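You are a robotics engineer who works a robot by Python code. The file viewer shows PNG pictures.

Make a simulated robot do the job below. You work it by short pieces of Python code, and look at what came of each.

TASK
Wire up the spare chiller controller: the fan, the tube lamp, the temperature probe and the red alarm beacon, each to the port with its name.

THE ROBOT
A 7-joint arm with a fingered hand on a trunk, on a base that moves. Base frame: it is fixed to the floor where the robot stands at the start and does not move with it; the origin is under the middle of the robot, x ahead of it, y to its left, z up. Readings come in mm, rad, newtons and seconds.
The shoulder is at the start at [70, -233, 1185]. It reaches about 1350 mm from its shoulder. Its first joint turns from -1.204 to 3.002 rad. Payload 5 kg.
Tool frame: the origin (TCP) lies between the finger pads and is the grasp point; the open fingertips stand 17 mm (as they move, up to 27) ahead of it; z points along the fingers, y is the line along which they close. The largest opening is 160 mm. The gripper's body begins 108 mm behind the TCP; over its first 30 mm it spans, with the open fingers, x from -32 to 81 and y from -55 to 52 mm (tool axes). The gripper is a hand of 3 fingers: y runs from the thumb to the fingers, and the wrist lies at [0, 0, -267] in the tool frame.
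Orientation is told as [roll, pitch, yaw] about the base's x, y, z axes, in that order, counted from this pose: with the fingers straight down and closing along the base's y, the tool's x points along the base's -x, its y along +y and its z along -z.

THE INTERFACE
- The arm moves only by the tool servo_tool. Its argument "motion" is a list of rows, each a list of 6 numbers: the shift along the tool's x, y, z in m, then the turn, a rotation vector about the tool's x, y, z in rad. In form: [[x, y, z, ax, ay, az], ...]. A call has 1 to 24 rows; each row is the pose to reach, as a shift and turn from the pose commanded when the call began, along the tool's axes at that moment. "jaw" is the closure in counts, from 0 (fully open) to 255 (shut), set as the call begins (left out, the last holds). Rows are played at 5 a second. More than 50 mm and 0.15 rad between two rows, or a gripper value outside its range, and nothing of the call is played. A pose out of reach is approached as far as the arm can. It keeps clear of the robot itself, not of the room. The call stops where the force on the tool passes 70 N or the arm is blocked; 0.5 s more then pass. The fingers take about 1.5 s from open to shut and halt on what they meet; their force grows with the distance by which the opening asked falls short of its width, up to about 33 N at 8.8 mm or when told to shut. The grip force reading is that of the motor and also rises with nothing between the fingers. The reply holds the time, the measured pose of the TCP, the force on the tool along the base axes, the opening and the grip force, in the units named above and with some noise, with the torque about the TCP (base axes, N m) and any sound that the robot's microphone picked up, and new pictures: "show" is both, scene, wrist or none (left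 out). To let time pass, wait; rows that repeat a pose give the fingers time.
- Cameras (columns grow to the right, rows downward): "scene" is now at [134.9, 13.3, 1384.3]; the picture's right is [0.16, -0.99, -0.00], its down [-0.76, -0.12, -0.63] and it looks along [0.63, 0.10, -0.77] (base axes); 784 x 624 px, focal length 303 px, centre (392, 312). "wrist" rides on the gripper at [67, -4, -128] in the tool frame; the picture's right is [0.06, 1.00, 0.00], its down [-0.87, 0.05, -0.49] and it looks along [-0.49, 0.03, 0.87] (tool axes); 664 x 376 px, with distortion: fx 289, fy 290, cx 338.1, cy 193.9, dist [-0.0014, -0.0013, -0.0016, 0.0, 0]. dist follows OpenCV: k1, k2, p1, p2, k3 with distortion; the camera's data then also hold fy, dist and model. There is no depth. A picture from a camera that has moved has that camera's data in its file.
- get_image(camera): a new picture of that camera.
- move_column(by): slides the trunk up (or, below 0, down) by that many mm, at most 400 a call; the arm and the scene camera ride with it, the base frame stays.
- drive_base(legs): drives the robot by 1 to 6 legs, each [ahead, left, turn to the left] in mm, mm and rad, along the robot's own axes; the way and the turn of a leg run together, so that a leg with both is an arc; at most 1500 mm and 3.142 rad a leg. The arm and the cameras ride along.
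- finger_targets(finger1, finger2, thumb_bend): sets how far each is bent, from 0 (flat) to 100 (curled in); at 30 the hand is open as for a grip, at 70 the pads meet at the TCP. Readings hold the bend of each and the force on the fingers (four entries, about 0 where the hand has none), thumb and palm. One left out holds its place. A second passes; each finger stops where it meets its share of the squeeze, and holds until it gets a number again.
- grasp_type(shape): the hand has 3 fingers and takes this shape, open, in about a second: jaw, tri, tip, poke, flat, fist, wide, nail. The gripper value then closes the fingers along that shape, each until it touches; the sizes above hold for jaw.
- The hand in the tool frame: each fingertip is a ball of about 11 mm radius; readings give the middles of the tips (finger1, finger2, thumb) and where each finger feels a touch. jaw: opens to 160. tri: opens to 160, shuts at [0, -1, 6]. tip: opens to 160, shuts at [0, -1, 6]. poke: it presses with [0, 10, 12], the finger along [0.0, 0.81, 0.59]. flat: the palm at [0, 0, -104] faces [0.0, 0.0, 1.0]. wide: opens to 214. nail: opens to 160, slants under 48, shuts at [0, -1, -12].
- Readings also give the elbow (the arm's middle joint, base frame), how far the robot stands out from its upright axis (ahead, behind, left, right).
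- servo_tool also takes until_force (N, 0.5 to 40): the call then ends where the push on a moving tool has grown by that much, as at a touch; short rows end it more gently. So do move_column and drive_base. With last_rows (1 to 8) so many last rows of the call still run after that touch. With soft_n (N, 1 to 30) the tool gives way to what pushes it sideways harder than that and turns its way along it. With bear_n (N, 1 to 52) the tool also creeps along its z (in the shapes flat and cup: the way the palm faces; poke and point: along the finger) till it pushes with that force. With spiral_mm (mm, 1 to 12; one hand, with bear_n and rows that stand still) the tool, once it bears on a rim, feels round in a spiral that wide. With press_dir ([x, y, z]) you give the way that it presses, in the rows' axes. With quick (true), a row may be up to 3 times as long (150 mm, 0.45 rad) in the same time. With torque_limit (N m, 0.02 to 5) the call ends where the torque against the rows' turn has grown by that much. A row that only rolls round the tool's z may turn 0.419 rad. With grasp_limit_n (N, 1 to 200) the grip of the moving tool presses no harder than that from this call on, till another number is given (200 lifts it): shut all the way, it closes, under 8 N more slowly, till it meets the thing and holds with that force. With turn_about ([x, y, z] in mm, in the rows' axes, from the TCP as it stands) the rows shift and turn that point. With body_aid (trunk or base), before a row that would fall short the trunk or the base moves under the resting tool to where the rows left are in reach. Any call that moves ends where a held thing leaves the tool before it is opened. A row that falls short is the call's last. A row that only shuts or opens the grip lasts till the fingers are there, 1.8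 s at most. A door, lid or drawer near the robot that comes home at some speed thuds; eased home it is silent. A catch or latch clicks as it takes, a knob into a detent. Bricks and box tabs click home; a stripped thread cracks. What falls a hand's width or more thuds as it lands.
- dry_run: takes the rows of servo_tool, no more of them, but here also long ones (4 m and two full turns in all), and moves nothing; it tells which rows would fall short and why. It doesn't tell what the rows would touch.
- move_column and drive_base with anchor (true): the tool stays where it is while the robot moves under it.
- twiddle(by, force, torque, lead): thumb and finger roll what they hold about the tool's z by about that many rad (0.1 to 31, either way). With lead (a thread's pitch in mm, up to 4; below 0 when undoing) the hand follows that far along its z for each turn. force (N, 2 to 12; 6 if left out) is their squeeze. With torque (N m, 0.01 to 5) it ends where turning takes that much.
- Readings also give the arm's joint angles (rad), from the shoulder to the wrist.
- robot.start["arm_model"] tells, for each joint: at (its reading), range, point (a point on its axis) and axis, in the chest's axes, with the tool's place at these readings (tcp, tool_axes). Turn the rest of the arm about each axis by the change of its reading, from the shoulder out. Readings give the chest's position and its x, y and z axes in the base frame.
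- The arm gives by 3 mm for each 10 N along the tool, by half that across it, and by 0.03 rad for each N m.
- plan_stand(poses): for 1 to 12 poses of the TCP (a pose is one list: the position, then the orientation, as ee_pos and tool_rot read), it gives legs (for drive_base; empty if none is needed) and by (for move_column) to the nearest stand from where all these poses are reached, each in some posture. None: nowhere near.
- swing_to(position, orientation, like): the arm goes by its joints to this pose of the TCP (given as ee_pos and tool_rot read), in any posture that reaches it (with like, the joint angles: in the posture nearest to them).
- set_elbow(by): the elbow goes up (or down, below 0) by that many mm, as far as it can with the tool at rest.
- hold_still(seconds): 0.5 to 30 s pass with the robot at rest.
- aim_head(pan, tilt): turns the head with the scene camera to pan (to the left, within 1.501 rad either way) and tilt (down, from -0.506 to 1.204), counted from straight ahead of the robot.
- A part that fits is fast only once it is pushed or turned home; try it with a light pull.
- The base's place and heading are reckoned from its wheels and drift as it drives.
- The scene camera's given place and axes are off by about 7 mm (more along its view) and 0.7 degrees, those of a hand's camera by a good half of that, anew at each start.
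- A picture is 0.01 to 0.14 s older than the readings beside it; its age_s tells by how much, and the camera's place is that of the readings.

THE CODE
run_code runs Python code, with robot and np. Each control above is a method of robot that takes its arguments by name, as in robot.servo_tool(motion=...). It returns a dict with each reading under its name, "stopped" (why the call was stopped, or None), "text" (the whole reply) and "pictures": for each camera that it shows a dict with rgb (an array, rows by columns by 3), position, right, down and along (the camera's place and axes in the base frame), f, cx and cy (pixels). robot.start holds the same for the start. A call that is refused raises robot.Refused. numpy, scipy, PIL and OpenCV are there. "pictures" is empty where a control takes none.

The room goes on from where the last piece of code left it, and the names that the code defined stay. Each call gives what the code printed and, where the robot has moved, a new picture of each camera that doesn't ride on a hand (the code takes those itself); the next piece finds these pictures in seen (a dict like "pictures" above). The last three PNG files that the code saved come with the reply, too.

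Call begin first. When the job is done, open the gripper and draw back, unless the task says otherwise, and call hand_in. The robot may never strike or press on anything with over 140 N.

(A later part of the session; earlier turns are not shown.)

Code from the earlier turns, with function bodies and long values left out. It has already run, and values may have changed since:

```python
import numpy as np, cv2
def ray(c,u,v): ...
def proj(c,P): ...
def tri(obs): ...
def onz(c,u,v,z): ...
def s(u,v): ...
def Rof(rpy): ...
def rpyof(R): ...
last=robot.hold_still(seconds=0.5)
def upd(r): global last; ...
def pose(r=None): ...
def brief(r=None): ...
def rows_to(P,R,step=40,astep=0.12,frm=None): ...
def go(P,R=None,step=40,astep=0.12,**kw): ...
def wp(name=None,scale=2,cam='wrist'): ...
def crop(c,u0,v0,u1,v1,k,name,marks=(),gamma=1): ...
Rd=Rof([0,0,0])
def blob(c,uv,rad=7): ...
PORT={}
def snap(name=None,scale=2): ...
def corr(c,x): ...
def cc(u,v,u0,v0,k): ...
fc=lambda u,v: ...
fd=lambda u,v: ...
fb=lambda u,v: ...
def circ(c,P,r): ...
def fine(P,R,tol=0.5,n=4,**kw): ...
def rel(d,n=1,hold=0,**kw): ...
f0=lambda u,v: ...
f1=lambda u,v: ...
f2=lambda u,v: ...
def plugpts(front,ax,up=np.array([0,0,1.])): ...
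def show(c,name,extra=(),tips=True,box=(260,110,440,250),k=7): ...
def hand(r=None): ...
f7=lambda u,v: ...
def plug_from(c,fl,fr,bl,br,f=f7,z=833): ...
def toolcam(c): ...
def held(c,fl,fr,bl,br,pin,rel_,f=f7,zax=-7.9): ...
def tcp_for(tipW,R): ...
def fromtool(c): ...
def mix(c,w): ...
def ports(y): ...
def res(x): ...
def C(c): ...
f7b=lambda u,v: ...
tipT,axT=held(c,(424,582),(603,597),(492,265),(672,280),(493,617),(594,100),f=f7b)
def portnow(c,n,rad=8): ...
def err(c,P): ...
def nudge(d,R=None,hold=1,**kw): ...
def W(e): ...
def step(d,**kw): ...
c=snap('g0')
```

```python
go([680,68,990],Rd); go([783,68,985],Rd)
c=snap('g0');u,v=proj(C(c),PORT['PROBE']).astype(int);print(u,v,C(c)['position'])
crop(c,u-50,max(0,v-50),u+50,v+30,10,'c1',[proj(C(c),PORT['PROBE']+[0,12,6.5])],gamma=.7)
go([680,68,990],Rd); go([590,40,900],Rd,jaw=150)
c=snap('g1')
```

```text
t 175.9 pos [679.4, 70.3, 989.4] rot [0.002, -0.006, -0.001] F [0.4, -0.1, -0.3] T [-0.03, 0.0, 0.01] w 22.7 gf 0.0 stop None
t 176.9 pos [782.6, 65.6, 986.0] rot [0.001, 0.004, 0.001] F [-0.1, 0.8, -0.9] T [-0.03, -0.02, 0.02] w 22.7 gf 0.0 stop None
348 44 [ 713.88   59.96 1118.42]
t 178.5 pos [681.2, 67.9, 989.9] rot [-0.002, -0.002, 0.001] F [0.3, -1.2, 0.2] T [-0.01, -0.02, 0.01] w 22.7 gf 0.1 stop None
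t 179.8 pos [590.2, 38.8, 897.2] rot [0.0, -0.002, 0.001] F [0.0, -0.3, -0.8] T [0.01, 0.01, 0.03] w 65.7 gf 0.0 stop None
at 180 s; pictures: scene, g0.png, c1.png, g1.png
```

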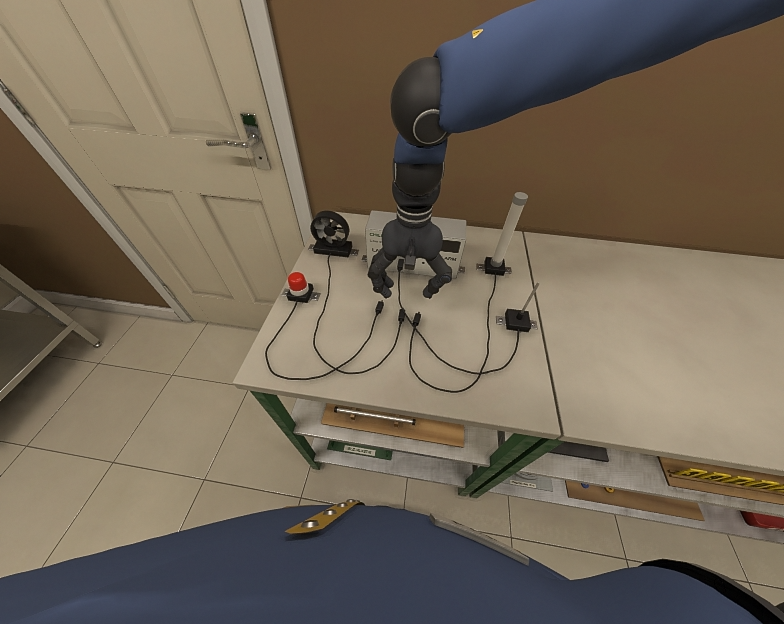

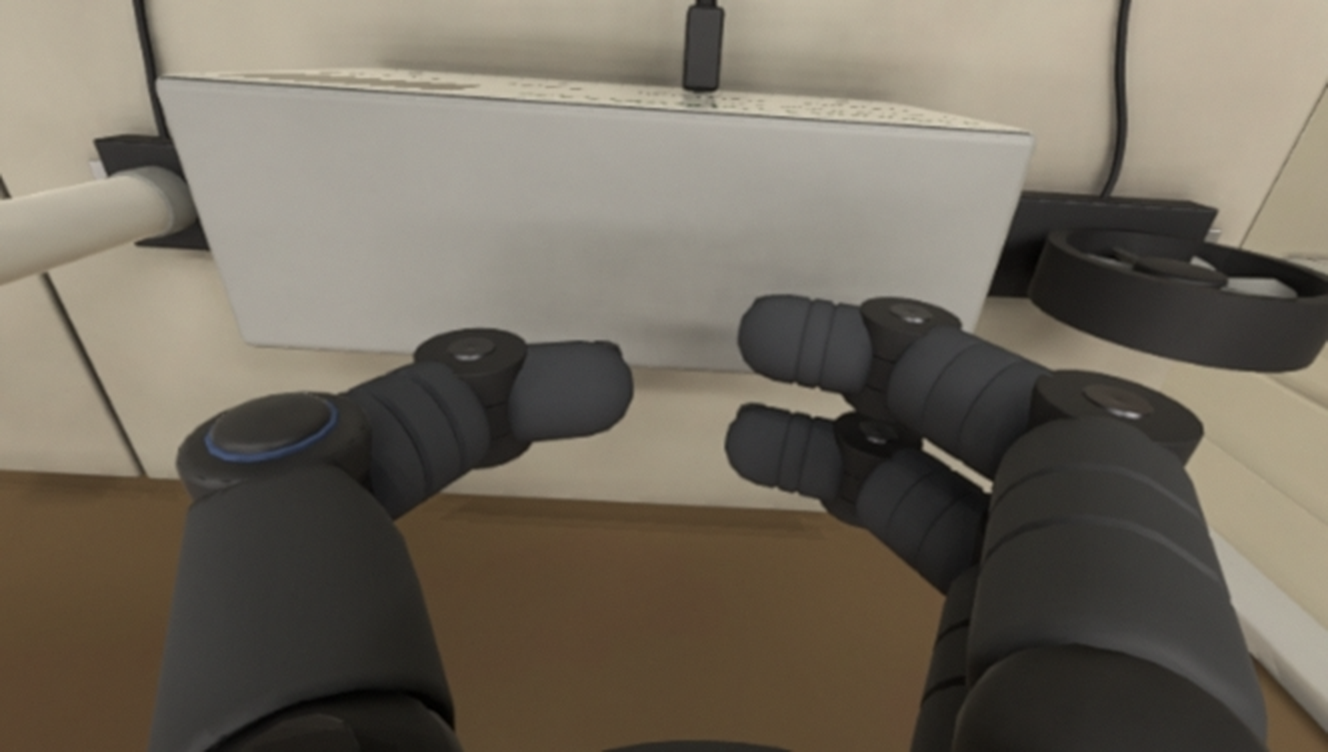

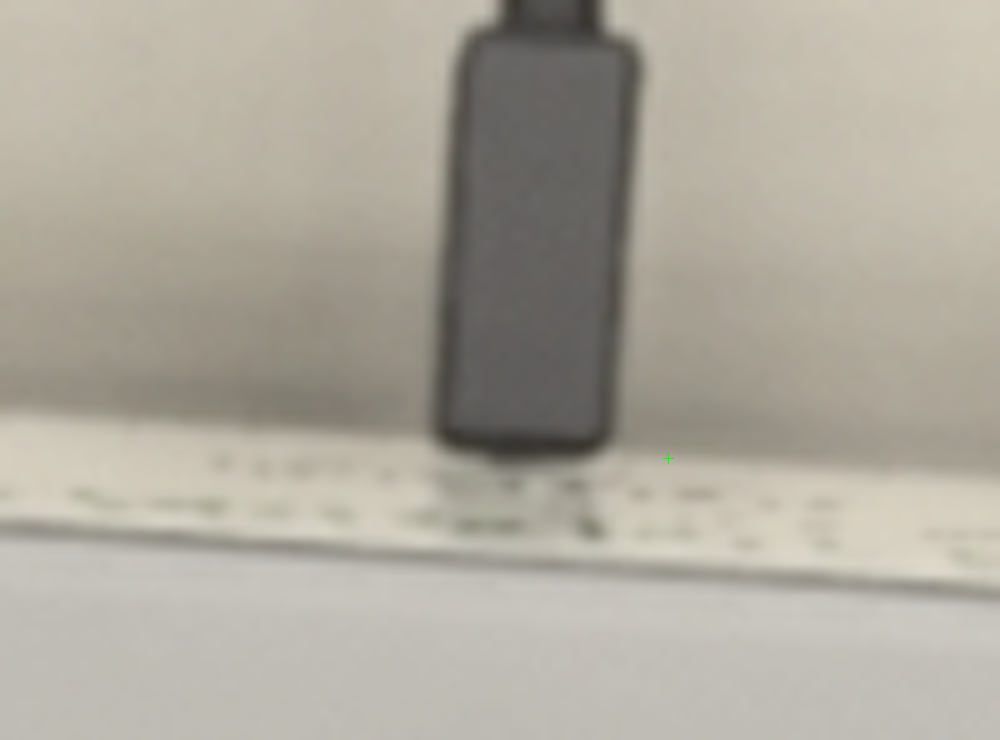

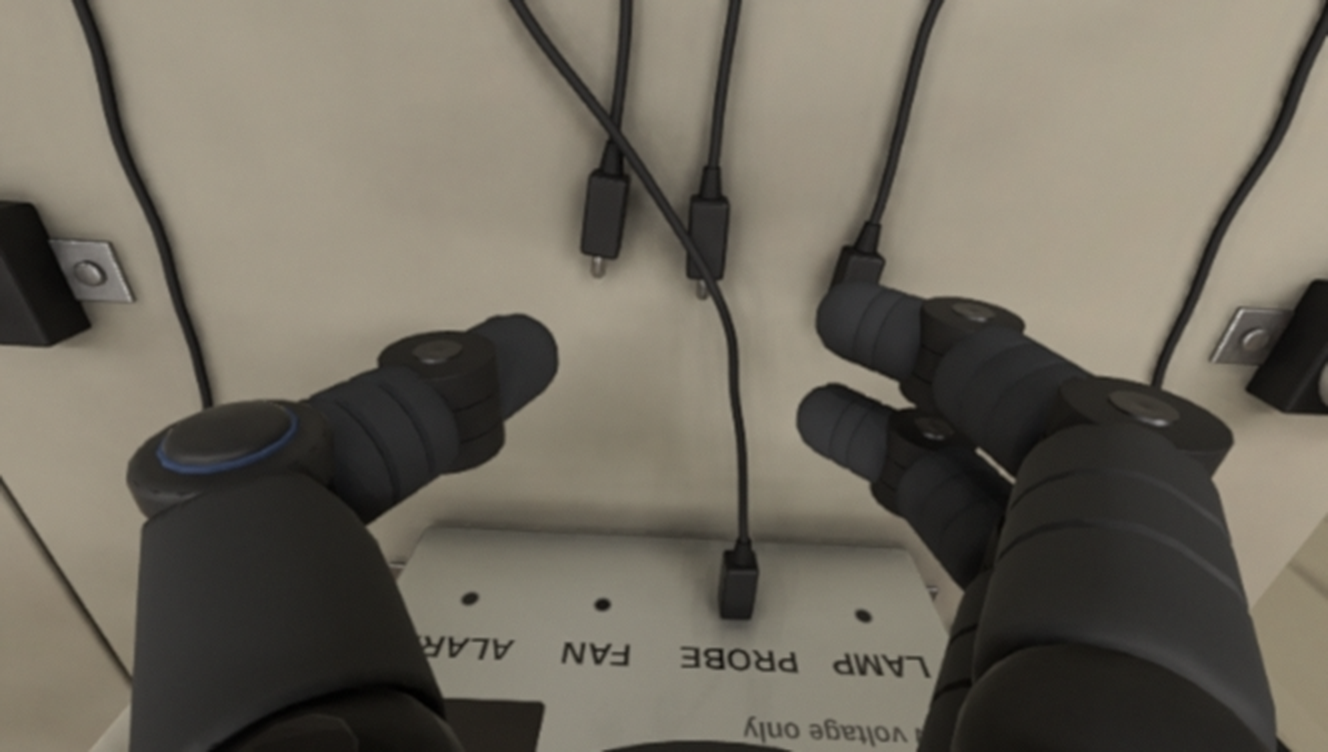

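```python
f2x=lambda u,v:((u+.5)/2-.5,(v+.5)/2-.5)
P3=plug_from(c,(582,253),(619,259),(592,174),(630,179),f=f2x)
P2=plug_from(c,(688,278),(724,281),(692,203),(729,205),f=f2x)
cA=c
go([600,-10,900],Rof([-0.45,0,0]));cB=snap('g0')
```

```text
front [582.93  10.03 826.5 ] yaw -7.918352198081862 L 26.58521395011671 W 12.850221794075162
front [589.72  47.32 826.5 ] yaw 1.271830824480728 L 25.90603631813473 W 12.819384553533743
t 181.6 pos [598.0, -7.5, 900.5] rot [-0.439, 0.006, -0.004] F [1.1, -0.5, -0.3] T [0.02, 0.0, -0.01] w 65.9 gf 0.0 stop None
at 182 s; pictures: scene, g0.png
```

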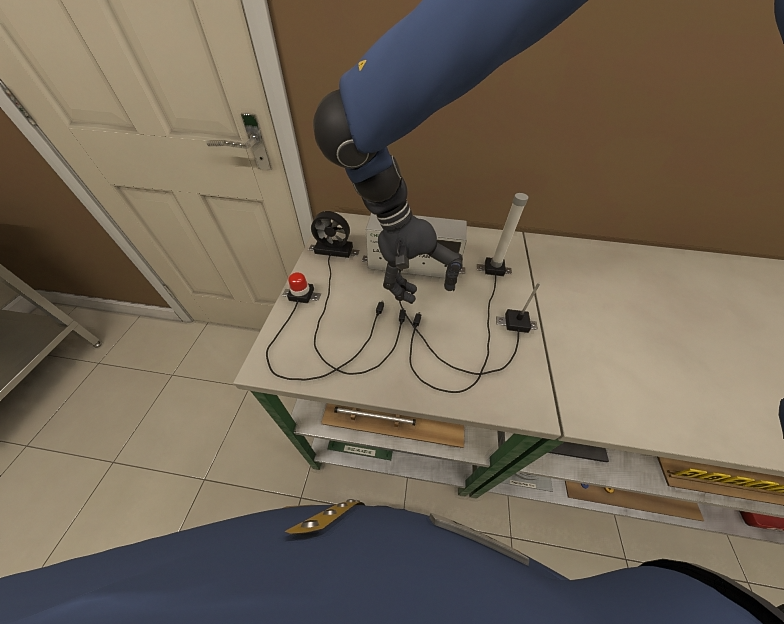

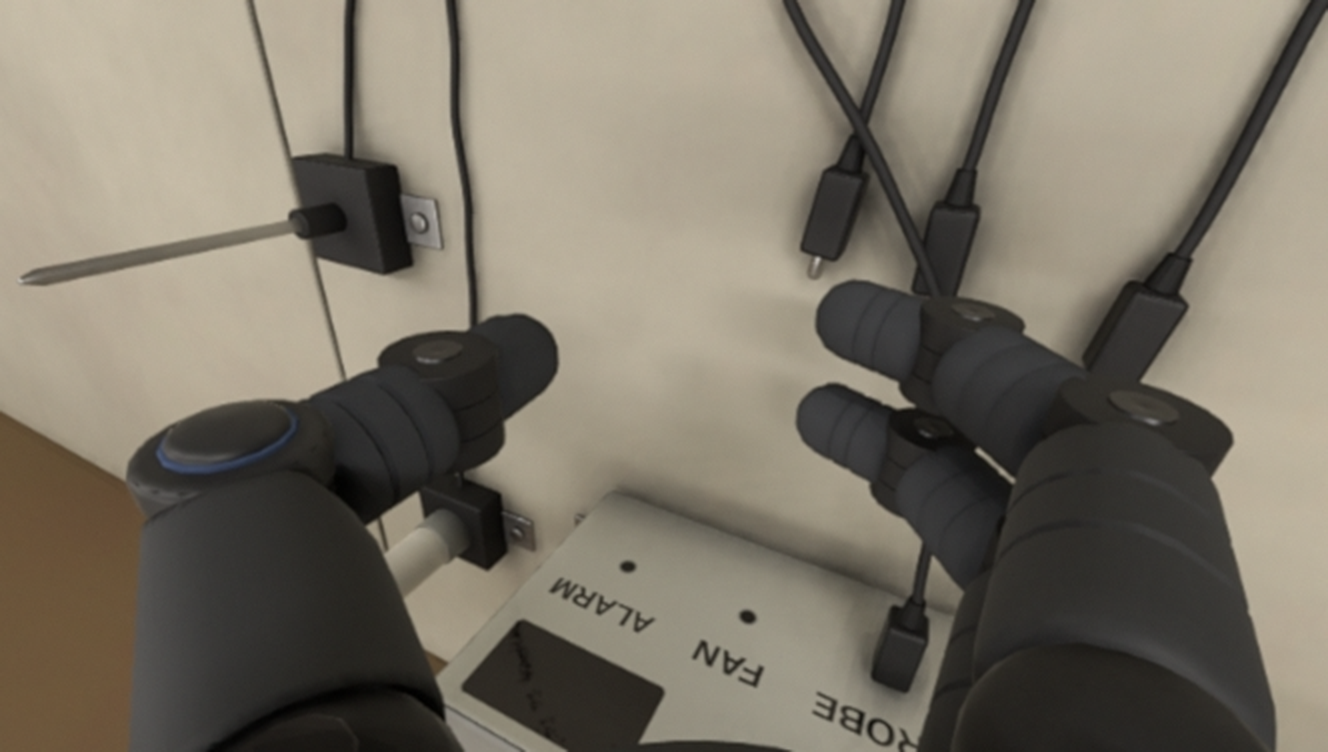

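```python
go([592,100,900],Rof([0.2,0,0]))
upd(robot.grasp_type(shape='jaw'))
upd(robot.finger_targets(finger1=55,finger2=55,thumb_bend=30)); upd(robot.hold_still(seconds=0.7)); hand()
Rp=Rof([0.2,0,0]); th=np.array(last['fingertips'][2])
def thumb_to(P,R=None,step=8,**kw):
    R=Rp if R is None else R
    go(np.array(P)-R@th,R,step=step,**kw); p,Rc=pose(); print('  thumb at',p+Rc@th)
thumb_to([592,28,862],step=20)
c=snap('g0')
thumb_to([592,28,834.5],step=4,until_force=3)
c=snap('g1')
```

```text
t 183.6 pos [592.7, 101.1, 901.2] rot [0.194, -0.003, 0.001] F [0.2, 0.5, -0.8] T [0.01, 0.0, -0.01] w 65.9 gf 0.1 stop None
mean force: [-0.13, 0.29, -0.19]
bend: [38.0, 37.0, 30.0]
finger forces: [0.0, 0.0, 0.0, 0.0, 0.0, 0.0]
fingertips: [[14.6, 71.4, 11.8], [-15.4, 74.1, 12.8], [-0.6, -90.0, 7.1]]
t 187.3 pos [590.6, 114.4, 885.9] rot [0.195, -0.003, 0.001] F [0.3, -0.1, 0.5] T [0.01, -0.01, 0.01] w 146.5 gf 0.0 stop None
  thumb at [591.36  27.48 861.5 ]
t 189.7 pos [592.9, 113.8, 858.8] rot [0.207, 0.0, 0.004] F [0.0, -0.4, -0.2] T [-0.02, 0.01, 0.02] w 137.4 gf 0.1 stop None
  thumb at [593.85  27.18 833.35]
at 190 s; pictures: scene, g0.png, g1.png
```

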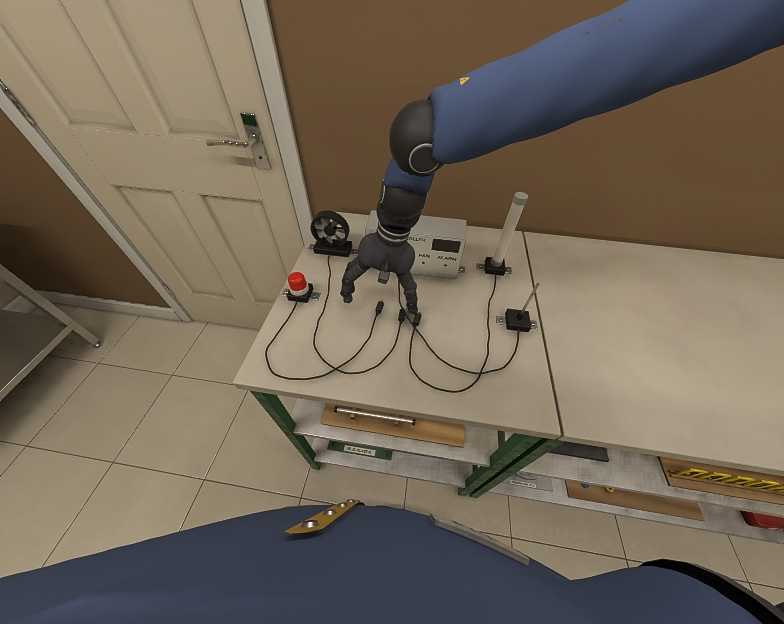

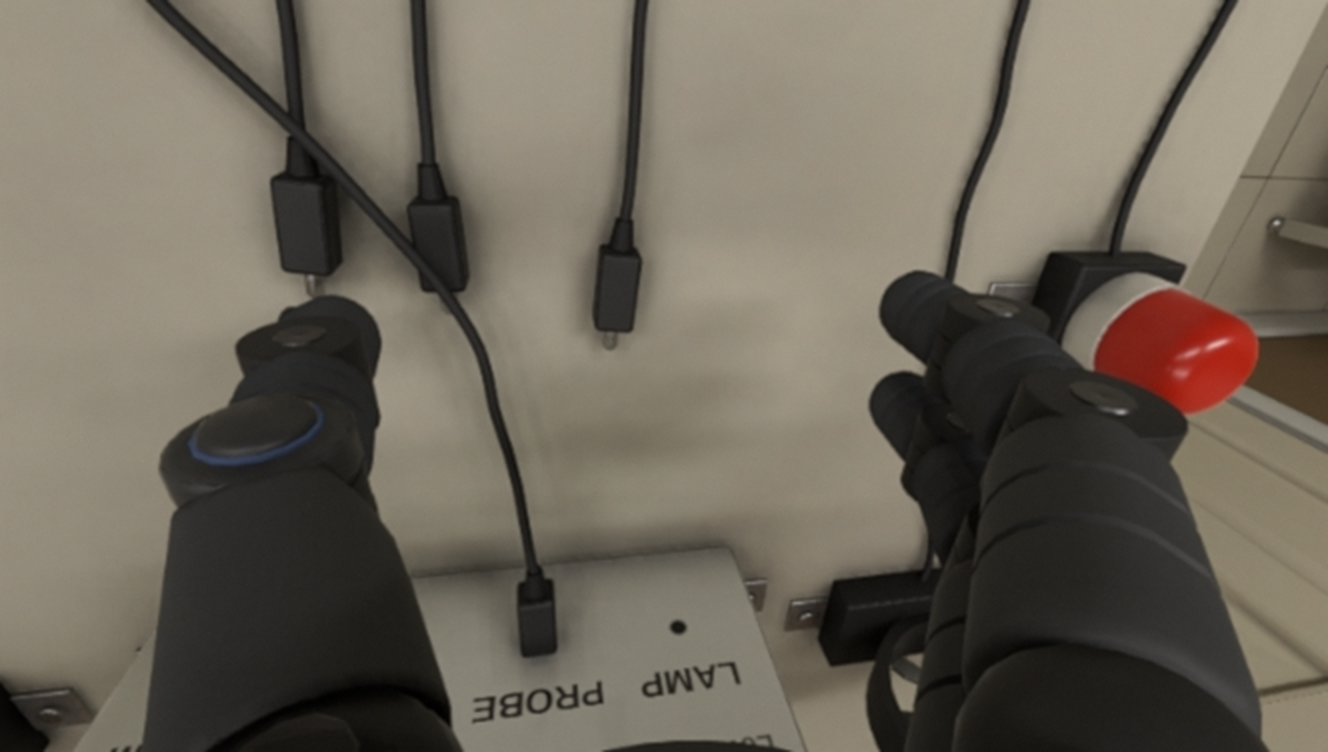

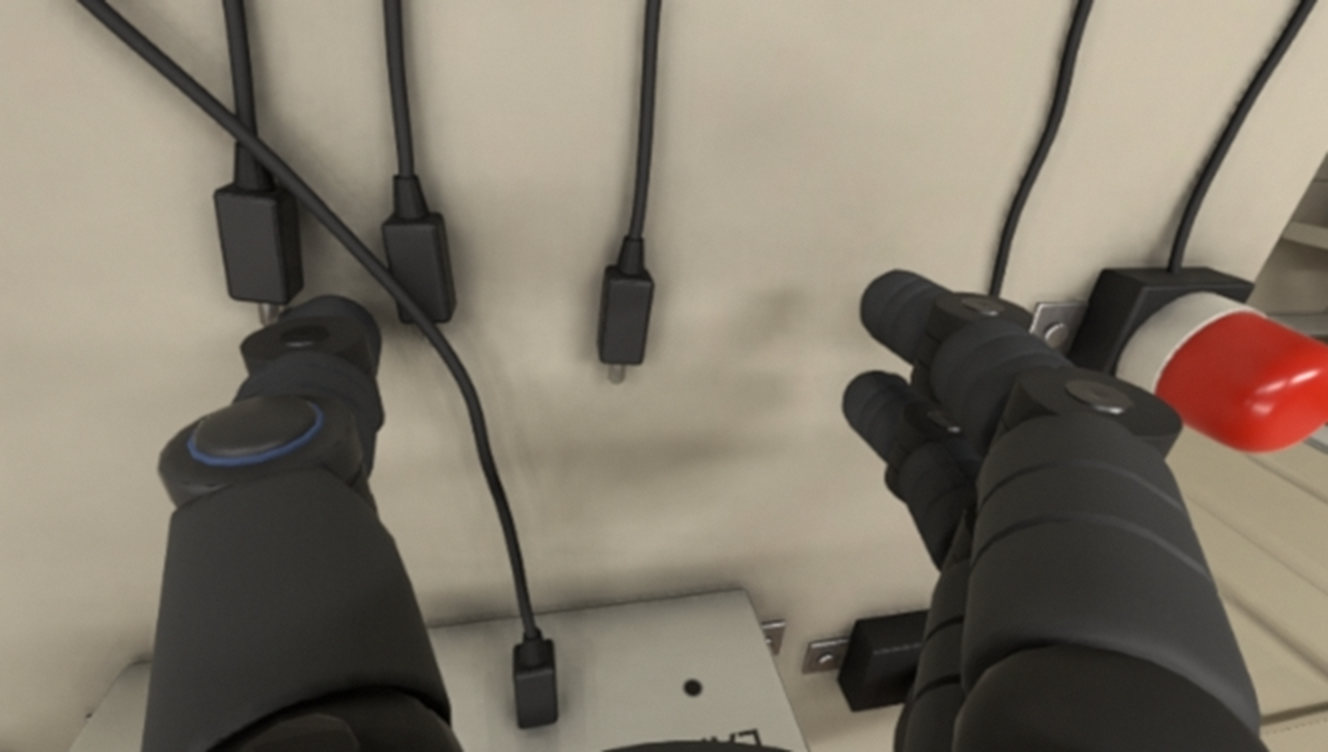

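```python
thumb_to([578,27,834],step=4)
thumb_to([567,17,834],step=4)
c=snap('g0')
thumb_to([560,-20,834],step=5)
c=snap('g1');hand()
```

```text
t 191.3 pos [575.2, 113.4, 858.6] rot [0.199, 0.0, 0.002] F [1.1, 0.5, 0.2] T [-0.02, 0.01, 0.04] w 137.3 gf 0.1 stop None
  thumb at [575.97  26.58 833.85]
t 192.6 pos [566.6, 103.4, 859.6] rot [0.199, 0.0, -0.007] F [-0.6, 0.2, -0.4] T [-0.01, -0.02, 0.0] w 137.5 gf 0.0 stop None
  thumb at [566.59  16.58 834.85]
t 195.0 pos [561.5, 65.9, 858.5] rot [0.2, 0.0, 0.0] F [0.9, -1.1, -0.5] T [0.01, -0.01, 0.05] w 137.5 gf 0.1 stop None
  thumb at [562.1  -20.9  833.66]
mean force: [0.26, 0.28, -0.24]
bend: [46.0, 45.0, 31.0]
finger forces: [0.1, 0.0, 0.0, 0.0, 0.0, 0.0]
fingertips: [[15.1, 58.3, 13.1], [-15.3, 58.1, 11.8], [0.0, -94.6, 4.5]]
at 196 s; pictures: scene, g0.png, g1.png
```

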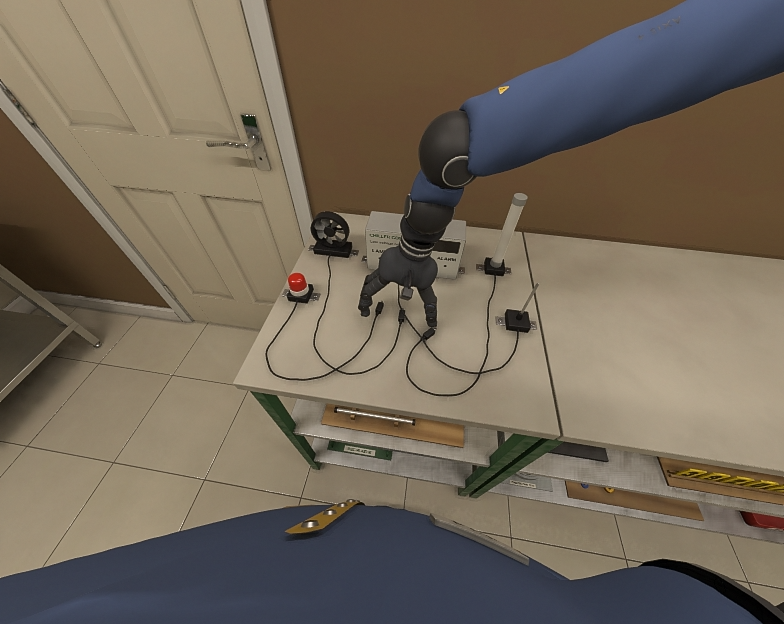

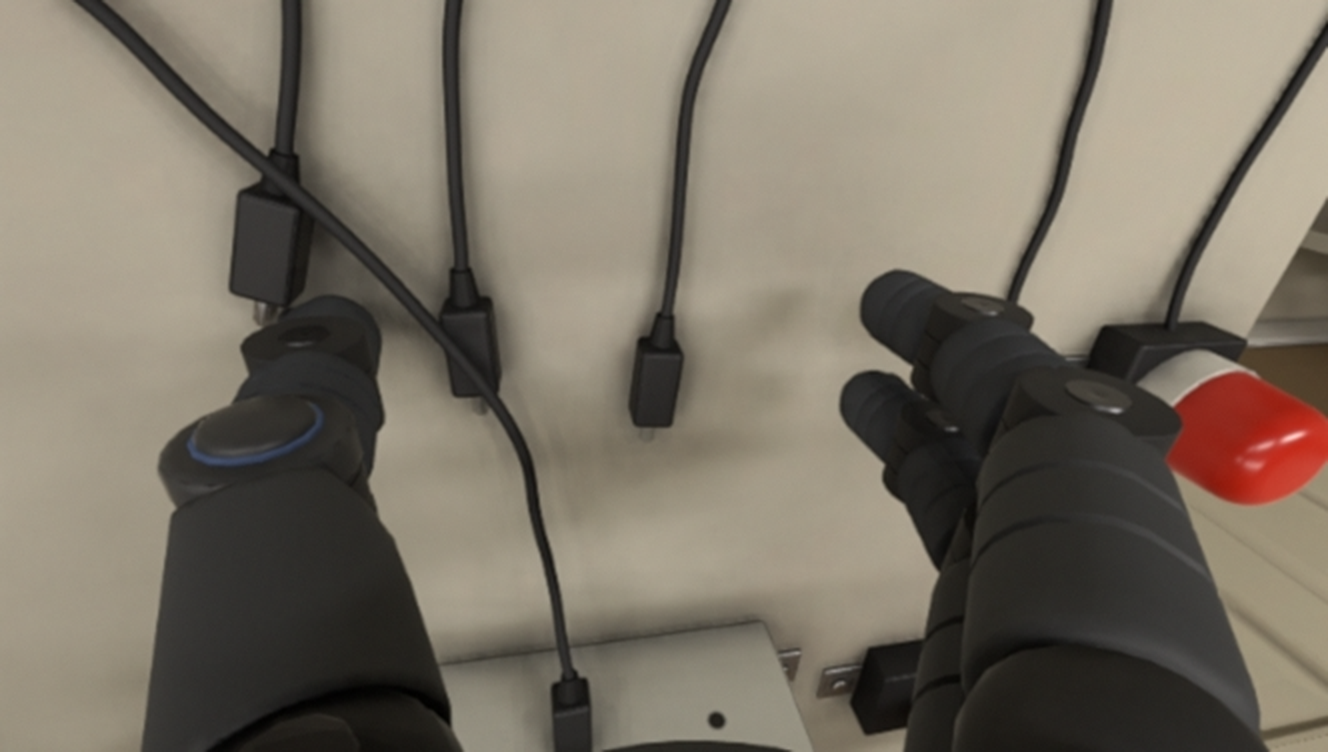

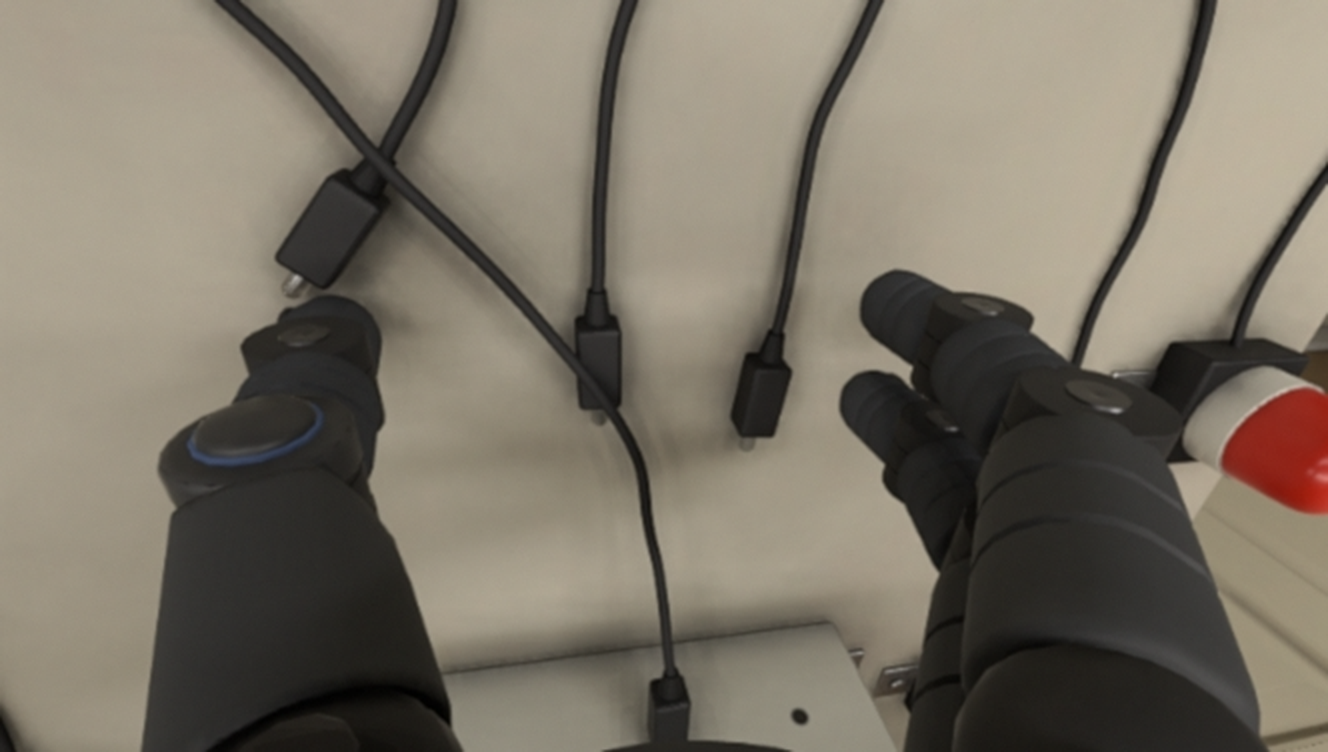

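```python
rel([0,0,30],n=3)
go([545,-5,890],Rd);c=snap('g0');hand()
u,v=proj(C(c),[540,-25,830]).astype(int);print(u-70,v-70)
crop(c,u-70,v-70,u+190,v+110,5,'c1',gamma=.55)
```

```text
t 196.6 pos [559.8, 66.9, 887.8] rot [0.198, 0.0, 0.0] F [0.2, -0.4, 0.3] T [-0.01, 0.04, 0.0] w 137.5 gf 0.0 stop None
t 197.4 pos [545.6, -4.0, 894.0] rot [0.004, -0.005, 0.0] F [-0.8, -0.4, -0.1] T [0.06, 0.01, 0.01] w 137.5 gf 0.0 stop None
mean force: [0.16, 0.18, 0.08]
bend: [46.0, 45.0, 31.0]
finger forces: [0.1, 0.0, 0.0, 0.1, 0.0, 0.0]
fingertips: [[15.1, 58.3, 13.1], [-15.3, 58.1, 11.8], [0.0, -94.6, 4.5]]
241 61
at 198 s; pictures: scene, g0.png, c1.png
```

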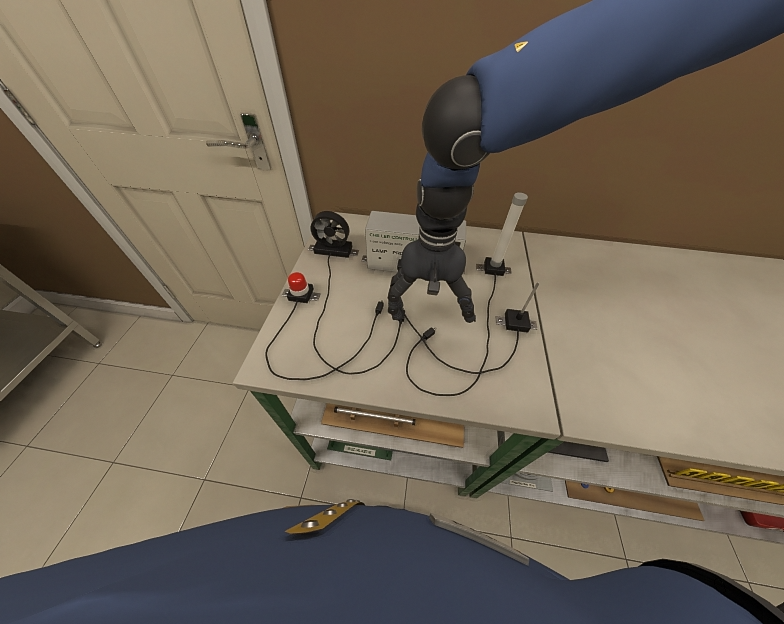

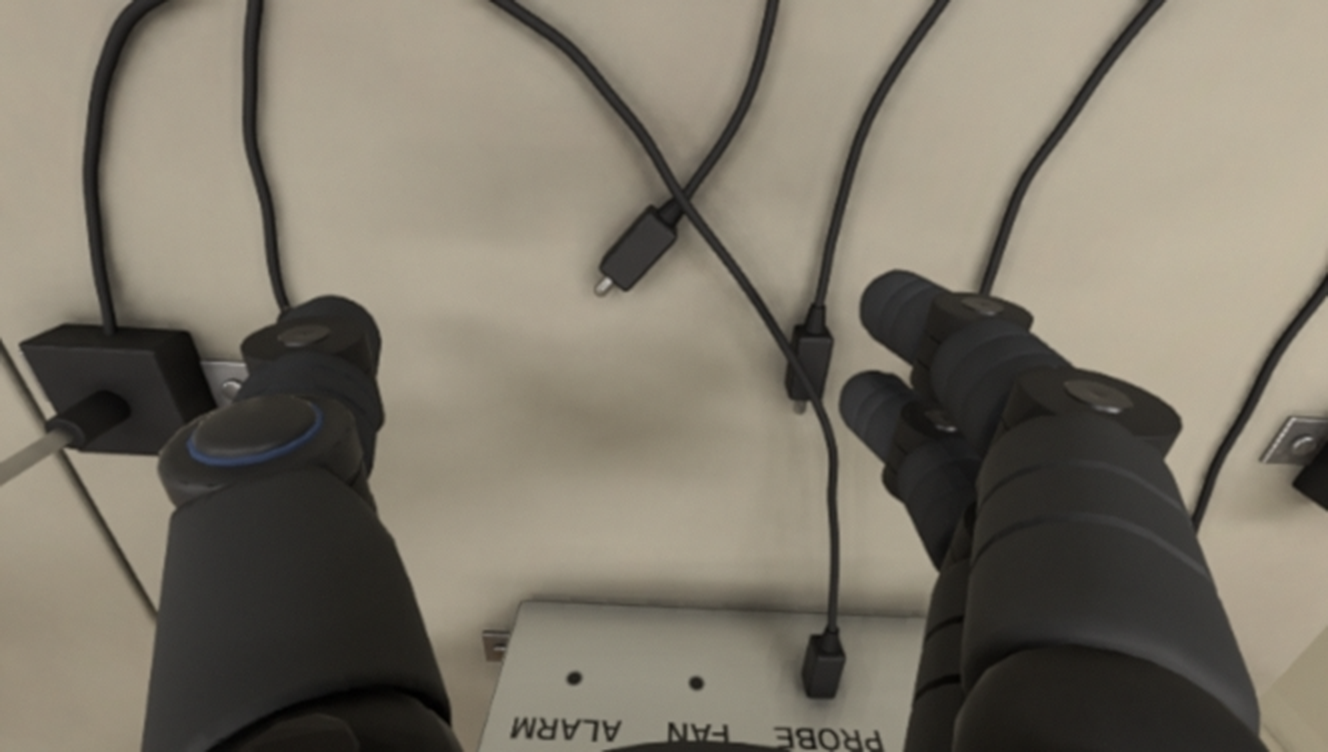

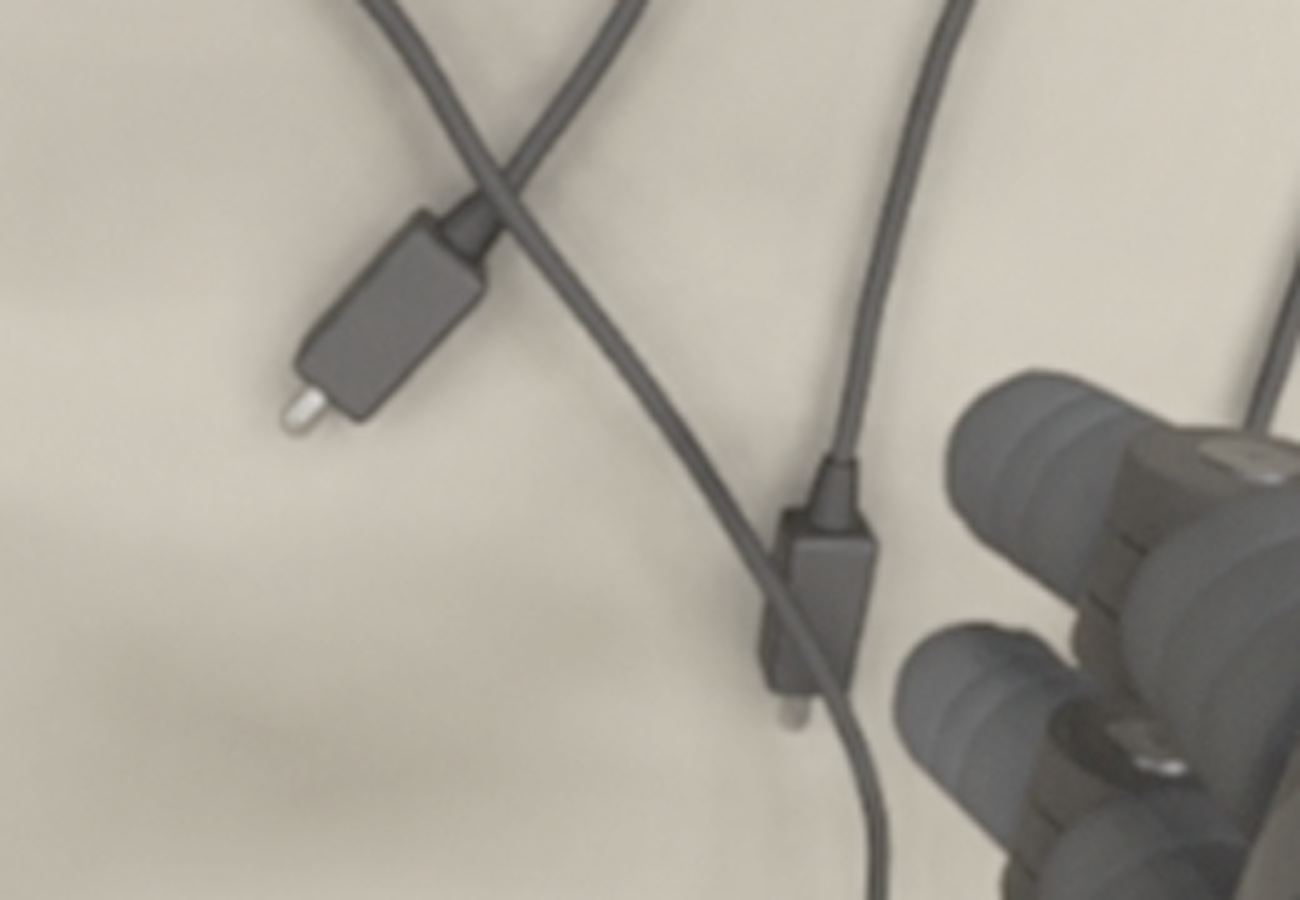

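```python
f5=lambda u,v:cc(u,v,241,61,5)
fr,ax=plug_from(c,(290,366),(362,426),(416,222),(490,286),f=f5)
upd(robot.grasp_type(shape='nail')); upd(robot.servo_tool(motion=[[0]*6]*8,jaw=212))
def nail_down(fr,ax,s,dyaw=0.0,dy=0.8):
    R=Rof([0,0,np.arctan2(ax[1],ax[0])+dyaw]); g=fr+s*ax+R@np.array([0,dy,0])
    go([g[0],g[1],860],R); go([g[0],g[1],838],R)
    p,Rc=pose(); 
    if np.linalg.norm(p[:2]-g[:2])>1.2: nudge(np.r_[(g[:2]-p[:2])*0.7,0],R)
    return g,R
g,R=nail_down(fr,ax,-6.5,-0.08)
c=snap();show(c,'c0',tips=False)
rel([0,0,-21],n=16,until_force=2.5); hand()
c=snap();show(c,'c1',tips=False)
```

```text
front [545.52 -29.05 826.5 ] yaw -39.59320643726357 L 26.42860597256494 W 12.874689986864807
t 204.5 pos [541.4, -24.0, 856.6] rot [-0.006, 0.002, -0.772] F [0.7, -0.6, -0.2] T [0.02, -0.01, 0.0] w 27.6 gf 0.0 stop None
t 205.2 pos [540.5, -25.8, 839.0] rot [0.002, -0.001, -0.761] F [1.1, 0.0, 0.2] T [0.02, -0.04, -0.01] w 27.6 gf 0.0 stop None
t 210.1 pos [540.5, -22.9, 819.1] rot [0.005, -0.001, -0.776] F [-0.3, -0.3, 1.5] T [0.02, 0.03, 0.01] w 27.0 gf 0.1 stop stopped in row 16: the force on the tool changed by as much as was asked; the commanded pose now lies on the row's line, as far along as the tool got
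bend: [69.0, 69.0, 54.0]
finger forces: [0.8, 0.0, 0.1, 0.0, 1.2, 0.1]
fingertips: [[15.5, 24.4, -12.1], [-15.1, 24.2, -11.6], [0.4, -25.4, -12.6]]
touch: [[15.7, 16.4, -1.3], -, [-0.2, -24.7, -1.8]]
at 211 s; pictures: scene, c0.png, c1.png
```

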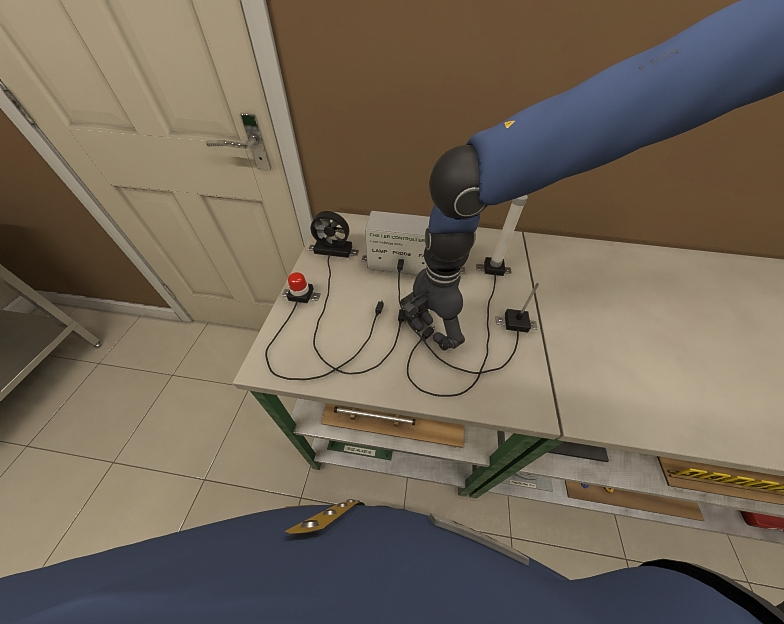

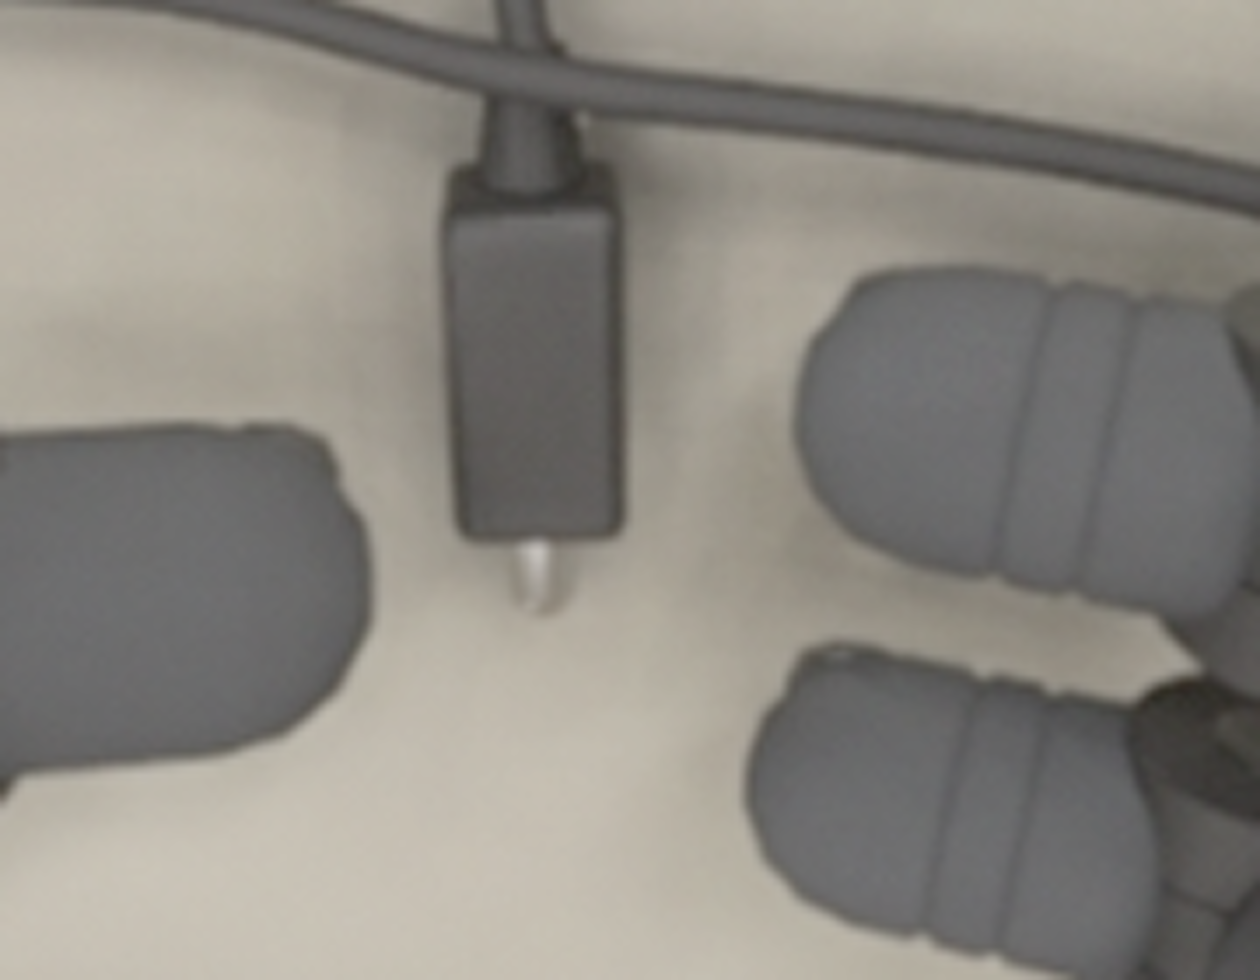

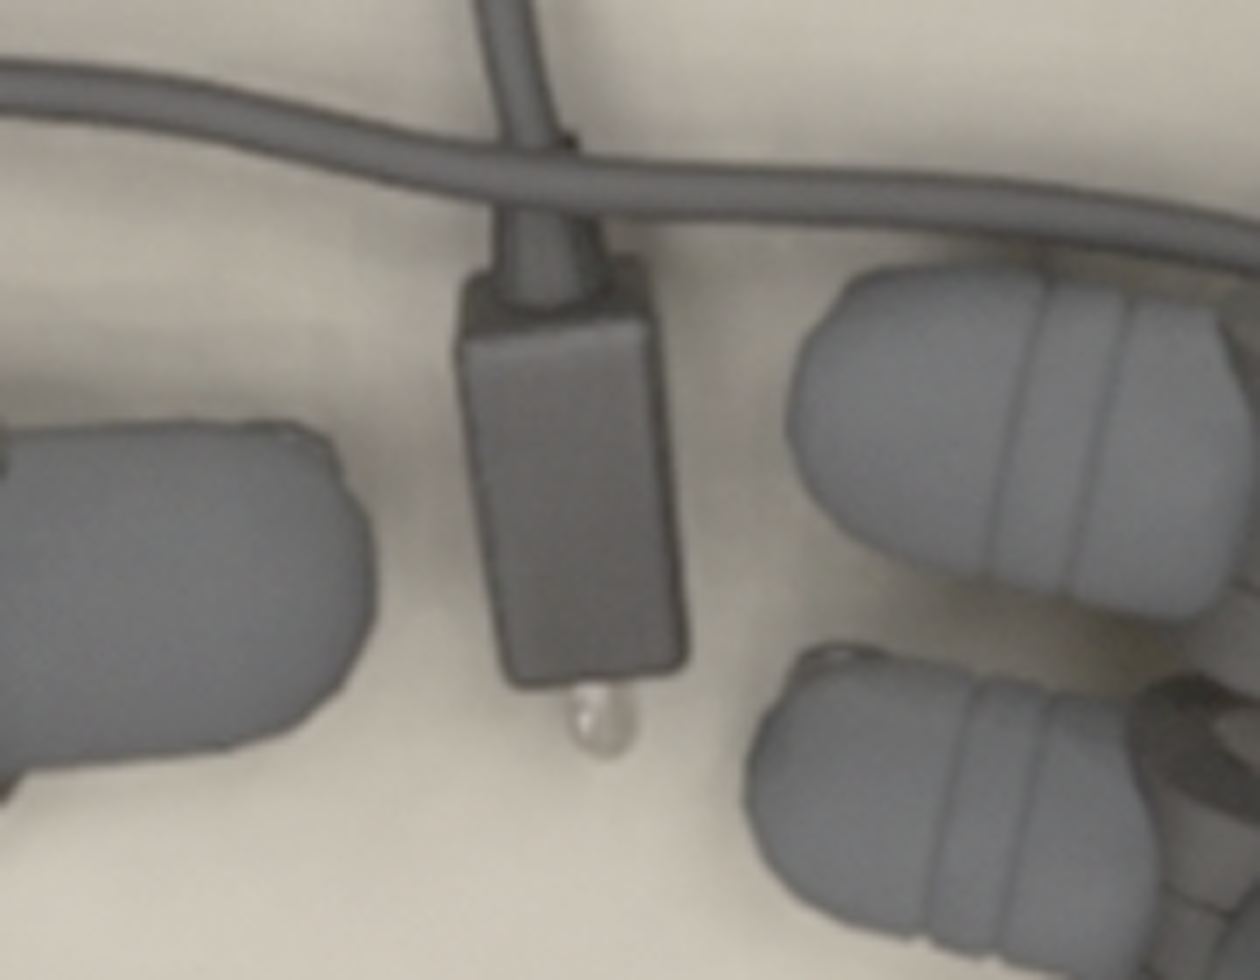

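```python
upd(robot.servo_tool(motion=[[0]*6]*8,jaw=255,grasp_limit_n=6,bear_n=2)); brief(); hand()
rel([0,0,5],n=2)
go([575,-55,824],Rof([0,0,-0.6]),step=8)
go([615,-72,824],Rof([0,0,-0.3]),step=8)
c=snap('g0');hand()
rel([0,0,-6],n=5,until_force=2)
upd(robot.servo_tool(motion=[[0]*6]*4,jaw=212)); brief()
rel([0,0,40],n=4)
go([560,20,900],Rd,jaw=150);c=snap('g1')
```

```text
t 212.3 pos [540.5, -23.0, 818.7] rot [0.003, 0.0, -0.78] F [-0.2, -0.1, 1.4] T [0.02, 0.03, 0.01] w 8.0 gf 6.3 stop None
mean force: [0.27, -0.02, 1.53]
bend: [73.0, 73.0, 58.0]
finger forces: [3.5, 2.1, 0.0, 0.1, 5.2, 0.0]
fingertips: [[14.9, 13.1, -12.4], [-15.7, 12.5, -12.2], [0.2, -17.1, -13.5]]
touch: [[14.0, 6.0, -10.7], [-12.3, 6.1, -10.7], [2.4, -7.7, -12.4]]
t 213.0 pos [540.8, -24.6, 822.8] rot [0.004, 0.001, -0.777] F [-1.2, 0.2, 0.0] T [0.02, -0.03, 0.01] w 7.7 gf 5.9 stop None
t 214.6 pos [575.2, -55.1, 823.2] rot [-0.007, 0.001, -0.6] F [0.1, -0.1, -0.4] T [0.03, 0.0, 0.01] w 7.7 gf 6.3 stop None
t 216.4 pos [615.6, -71.5, 825.2] rot [0.004, 0.001, -0.304] F [0.1, -1.5, 0.0] T [-0.03, -0.02, 0.0] w 7.7 gf 6.2 stop None
mean force: [0.0, -0.17, 0.24]
bend: [73.0, 73.0, 58.0]
finger forces: [3.2, 1.8, 0.1, 0.0, 4.8, 0.0]
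fingertips: [[14.9, 13.1, -12.4], [-15.7, 12.5, -12.2], [0.2, -17.1, -13.5]]
touch: [[13.2, 5.3, -11.7], [-11.3, 4.6, -8.8], [3.4, -6.6, -11.9]]
t 218.3 pos [613.6, -71.7, 819.1] rot [0.006, 0.001, -0.306] F [0.0, 0.2, -0.4] T [-0.02, 0.0, -0.03] w 7.7 gf 6.2 stop None
t 220.2 pos [613.6, -71.5, 819.3] rot [0.006, 0.001, -0.306] F [0.1, 0.0, -0.4] T [0.05, 0.0, -0.02] w 26.5 gf 0.1 stop None
t 221.5 pos [614.2, -73.3, 859.3] rot [0.007, 0.001, -0.296] F [-0.3, -0.1, 0.2] T [0.01, 0.01, -0.04] w 26.5 gf 0.1 stop None
t 222.5 pos [561.9, 21.4, 898.6] rot [-0.008, -0.002, 0.001] F [0.3, -0.6, -0.3] T [0.0, 0.04, -0.02] w 65.8 gf 0.1 stop None
at 223 s; pictures: scene, g0.png, g1.png
```

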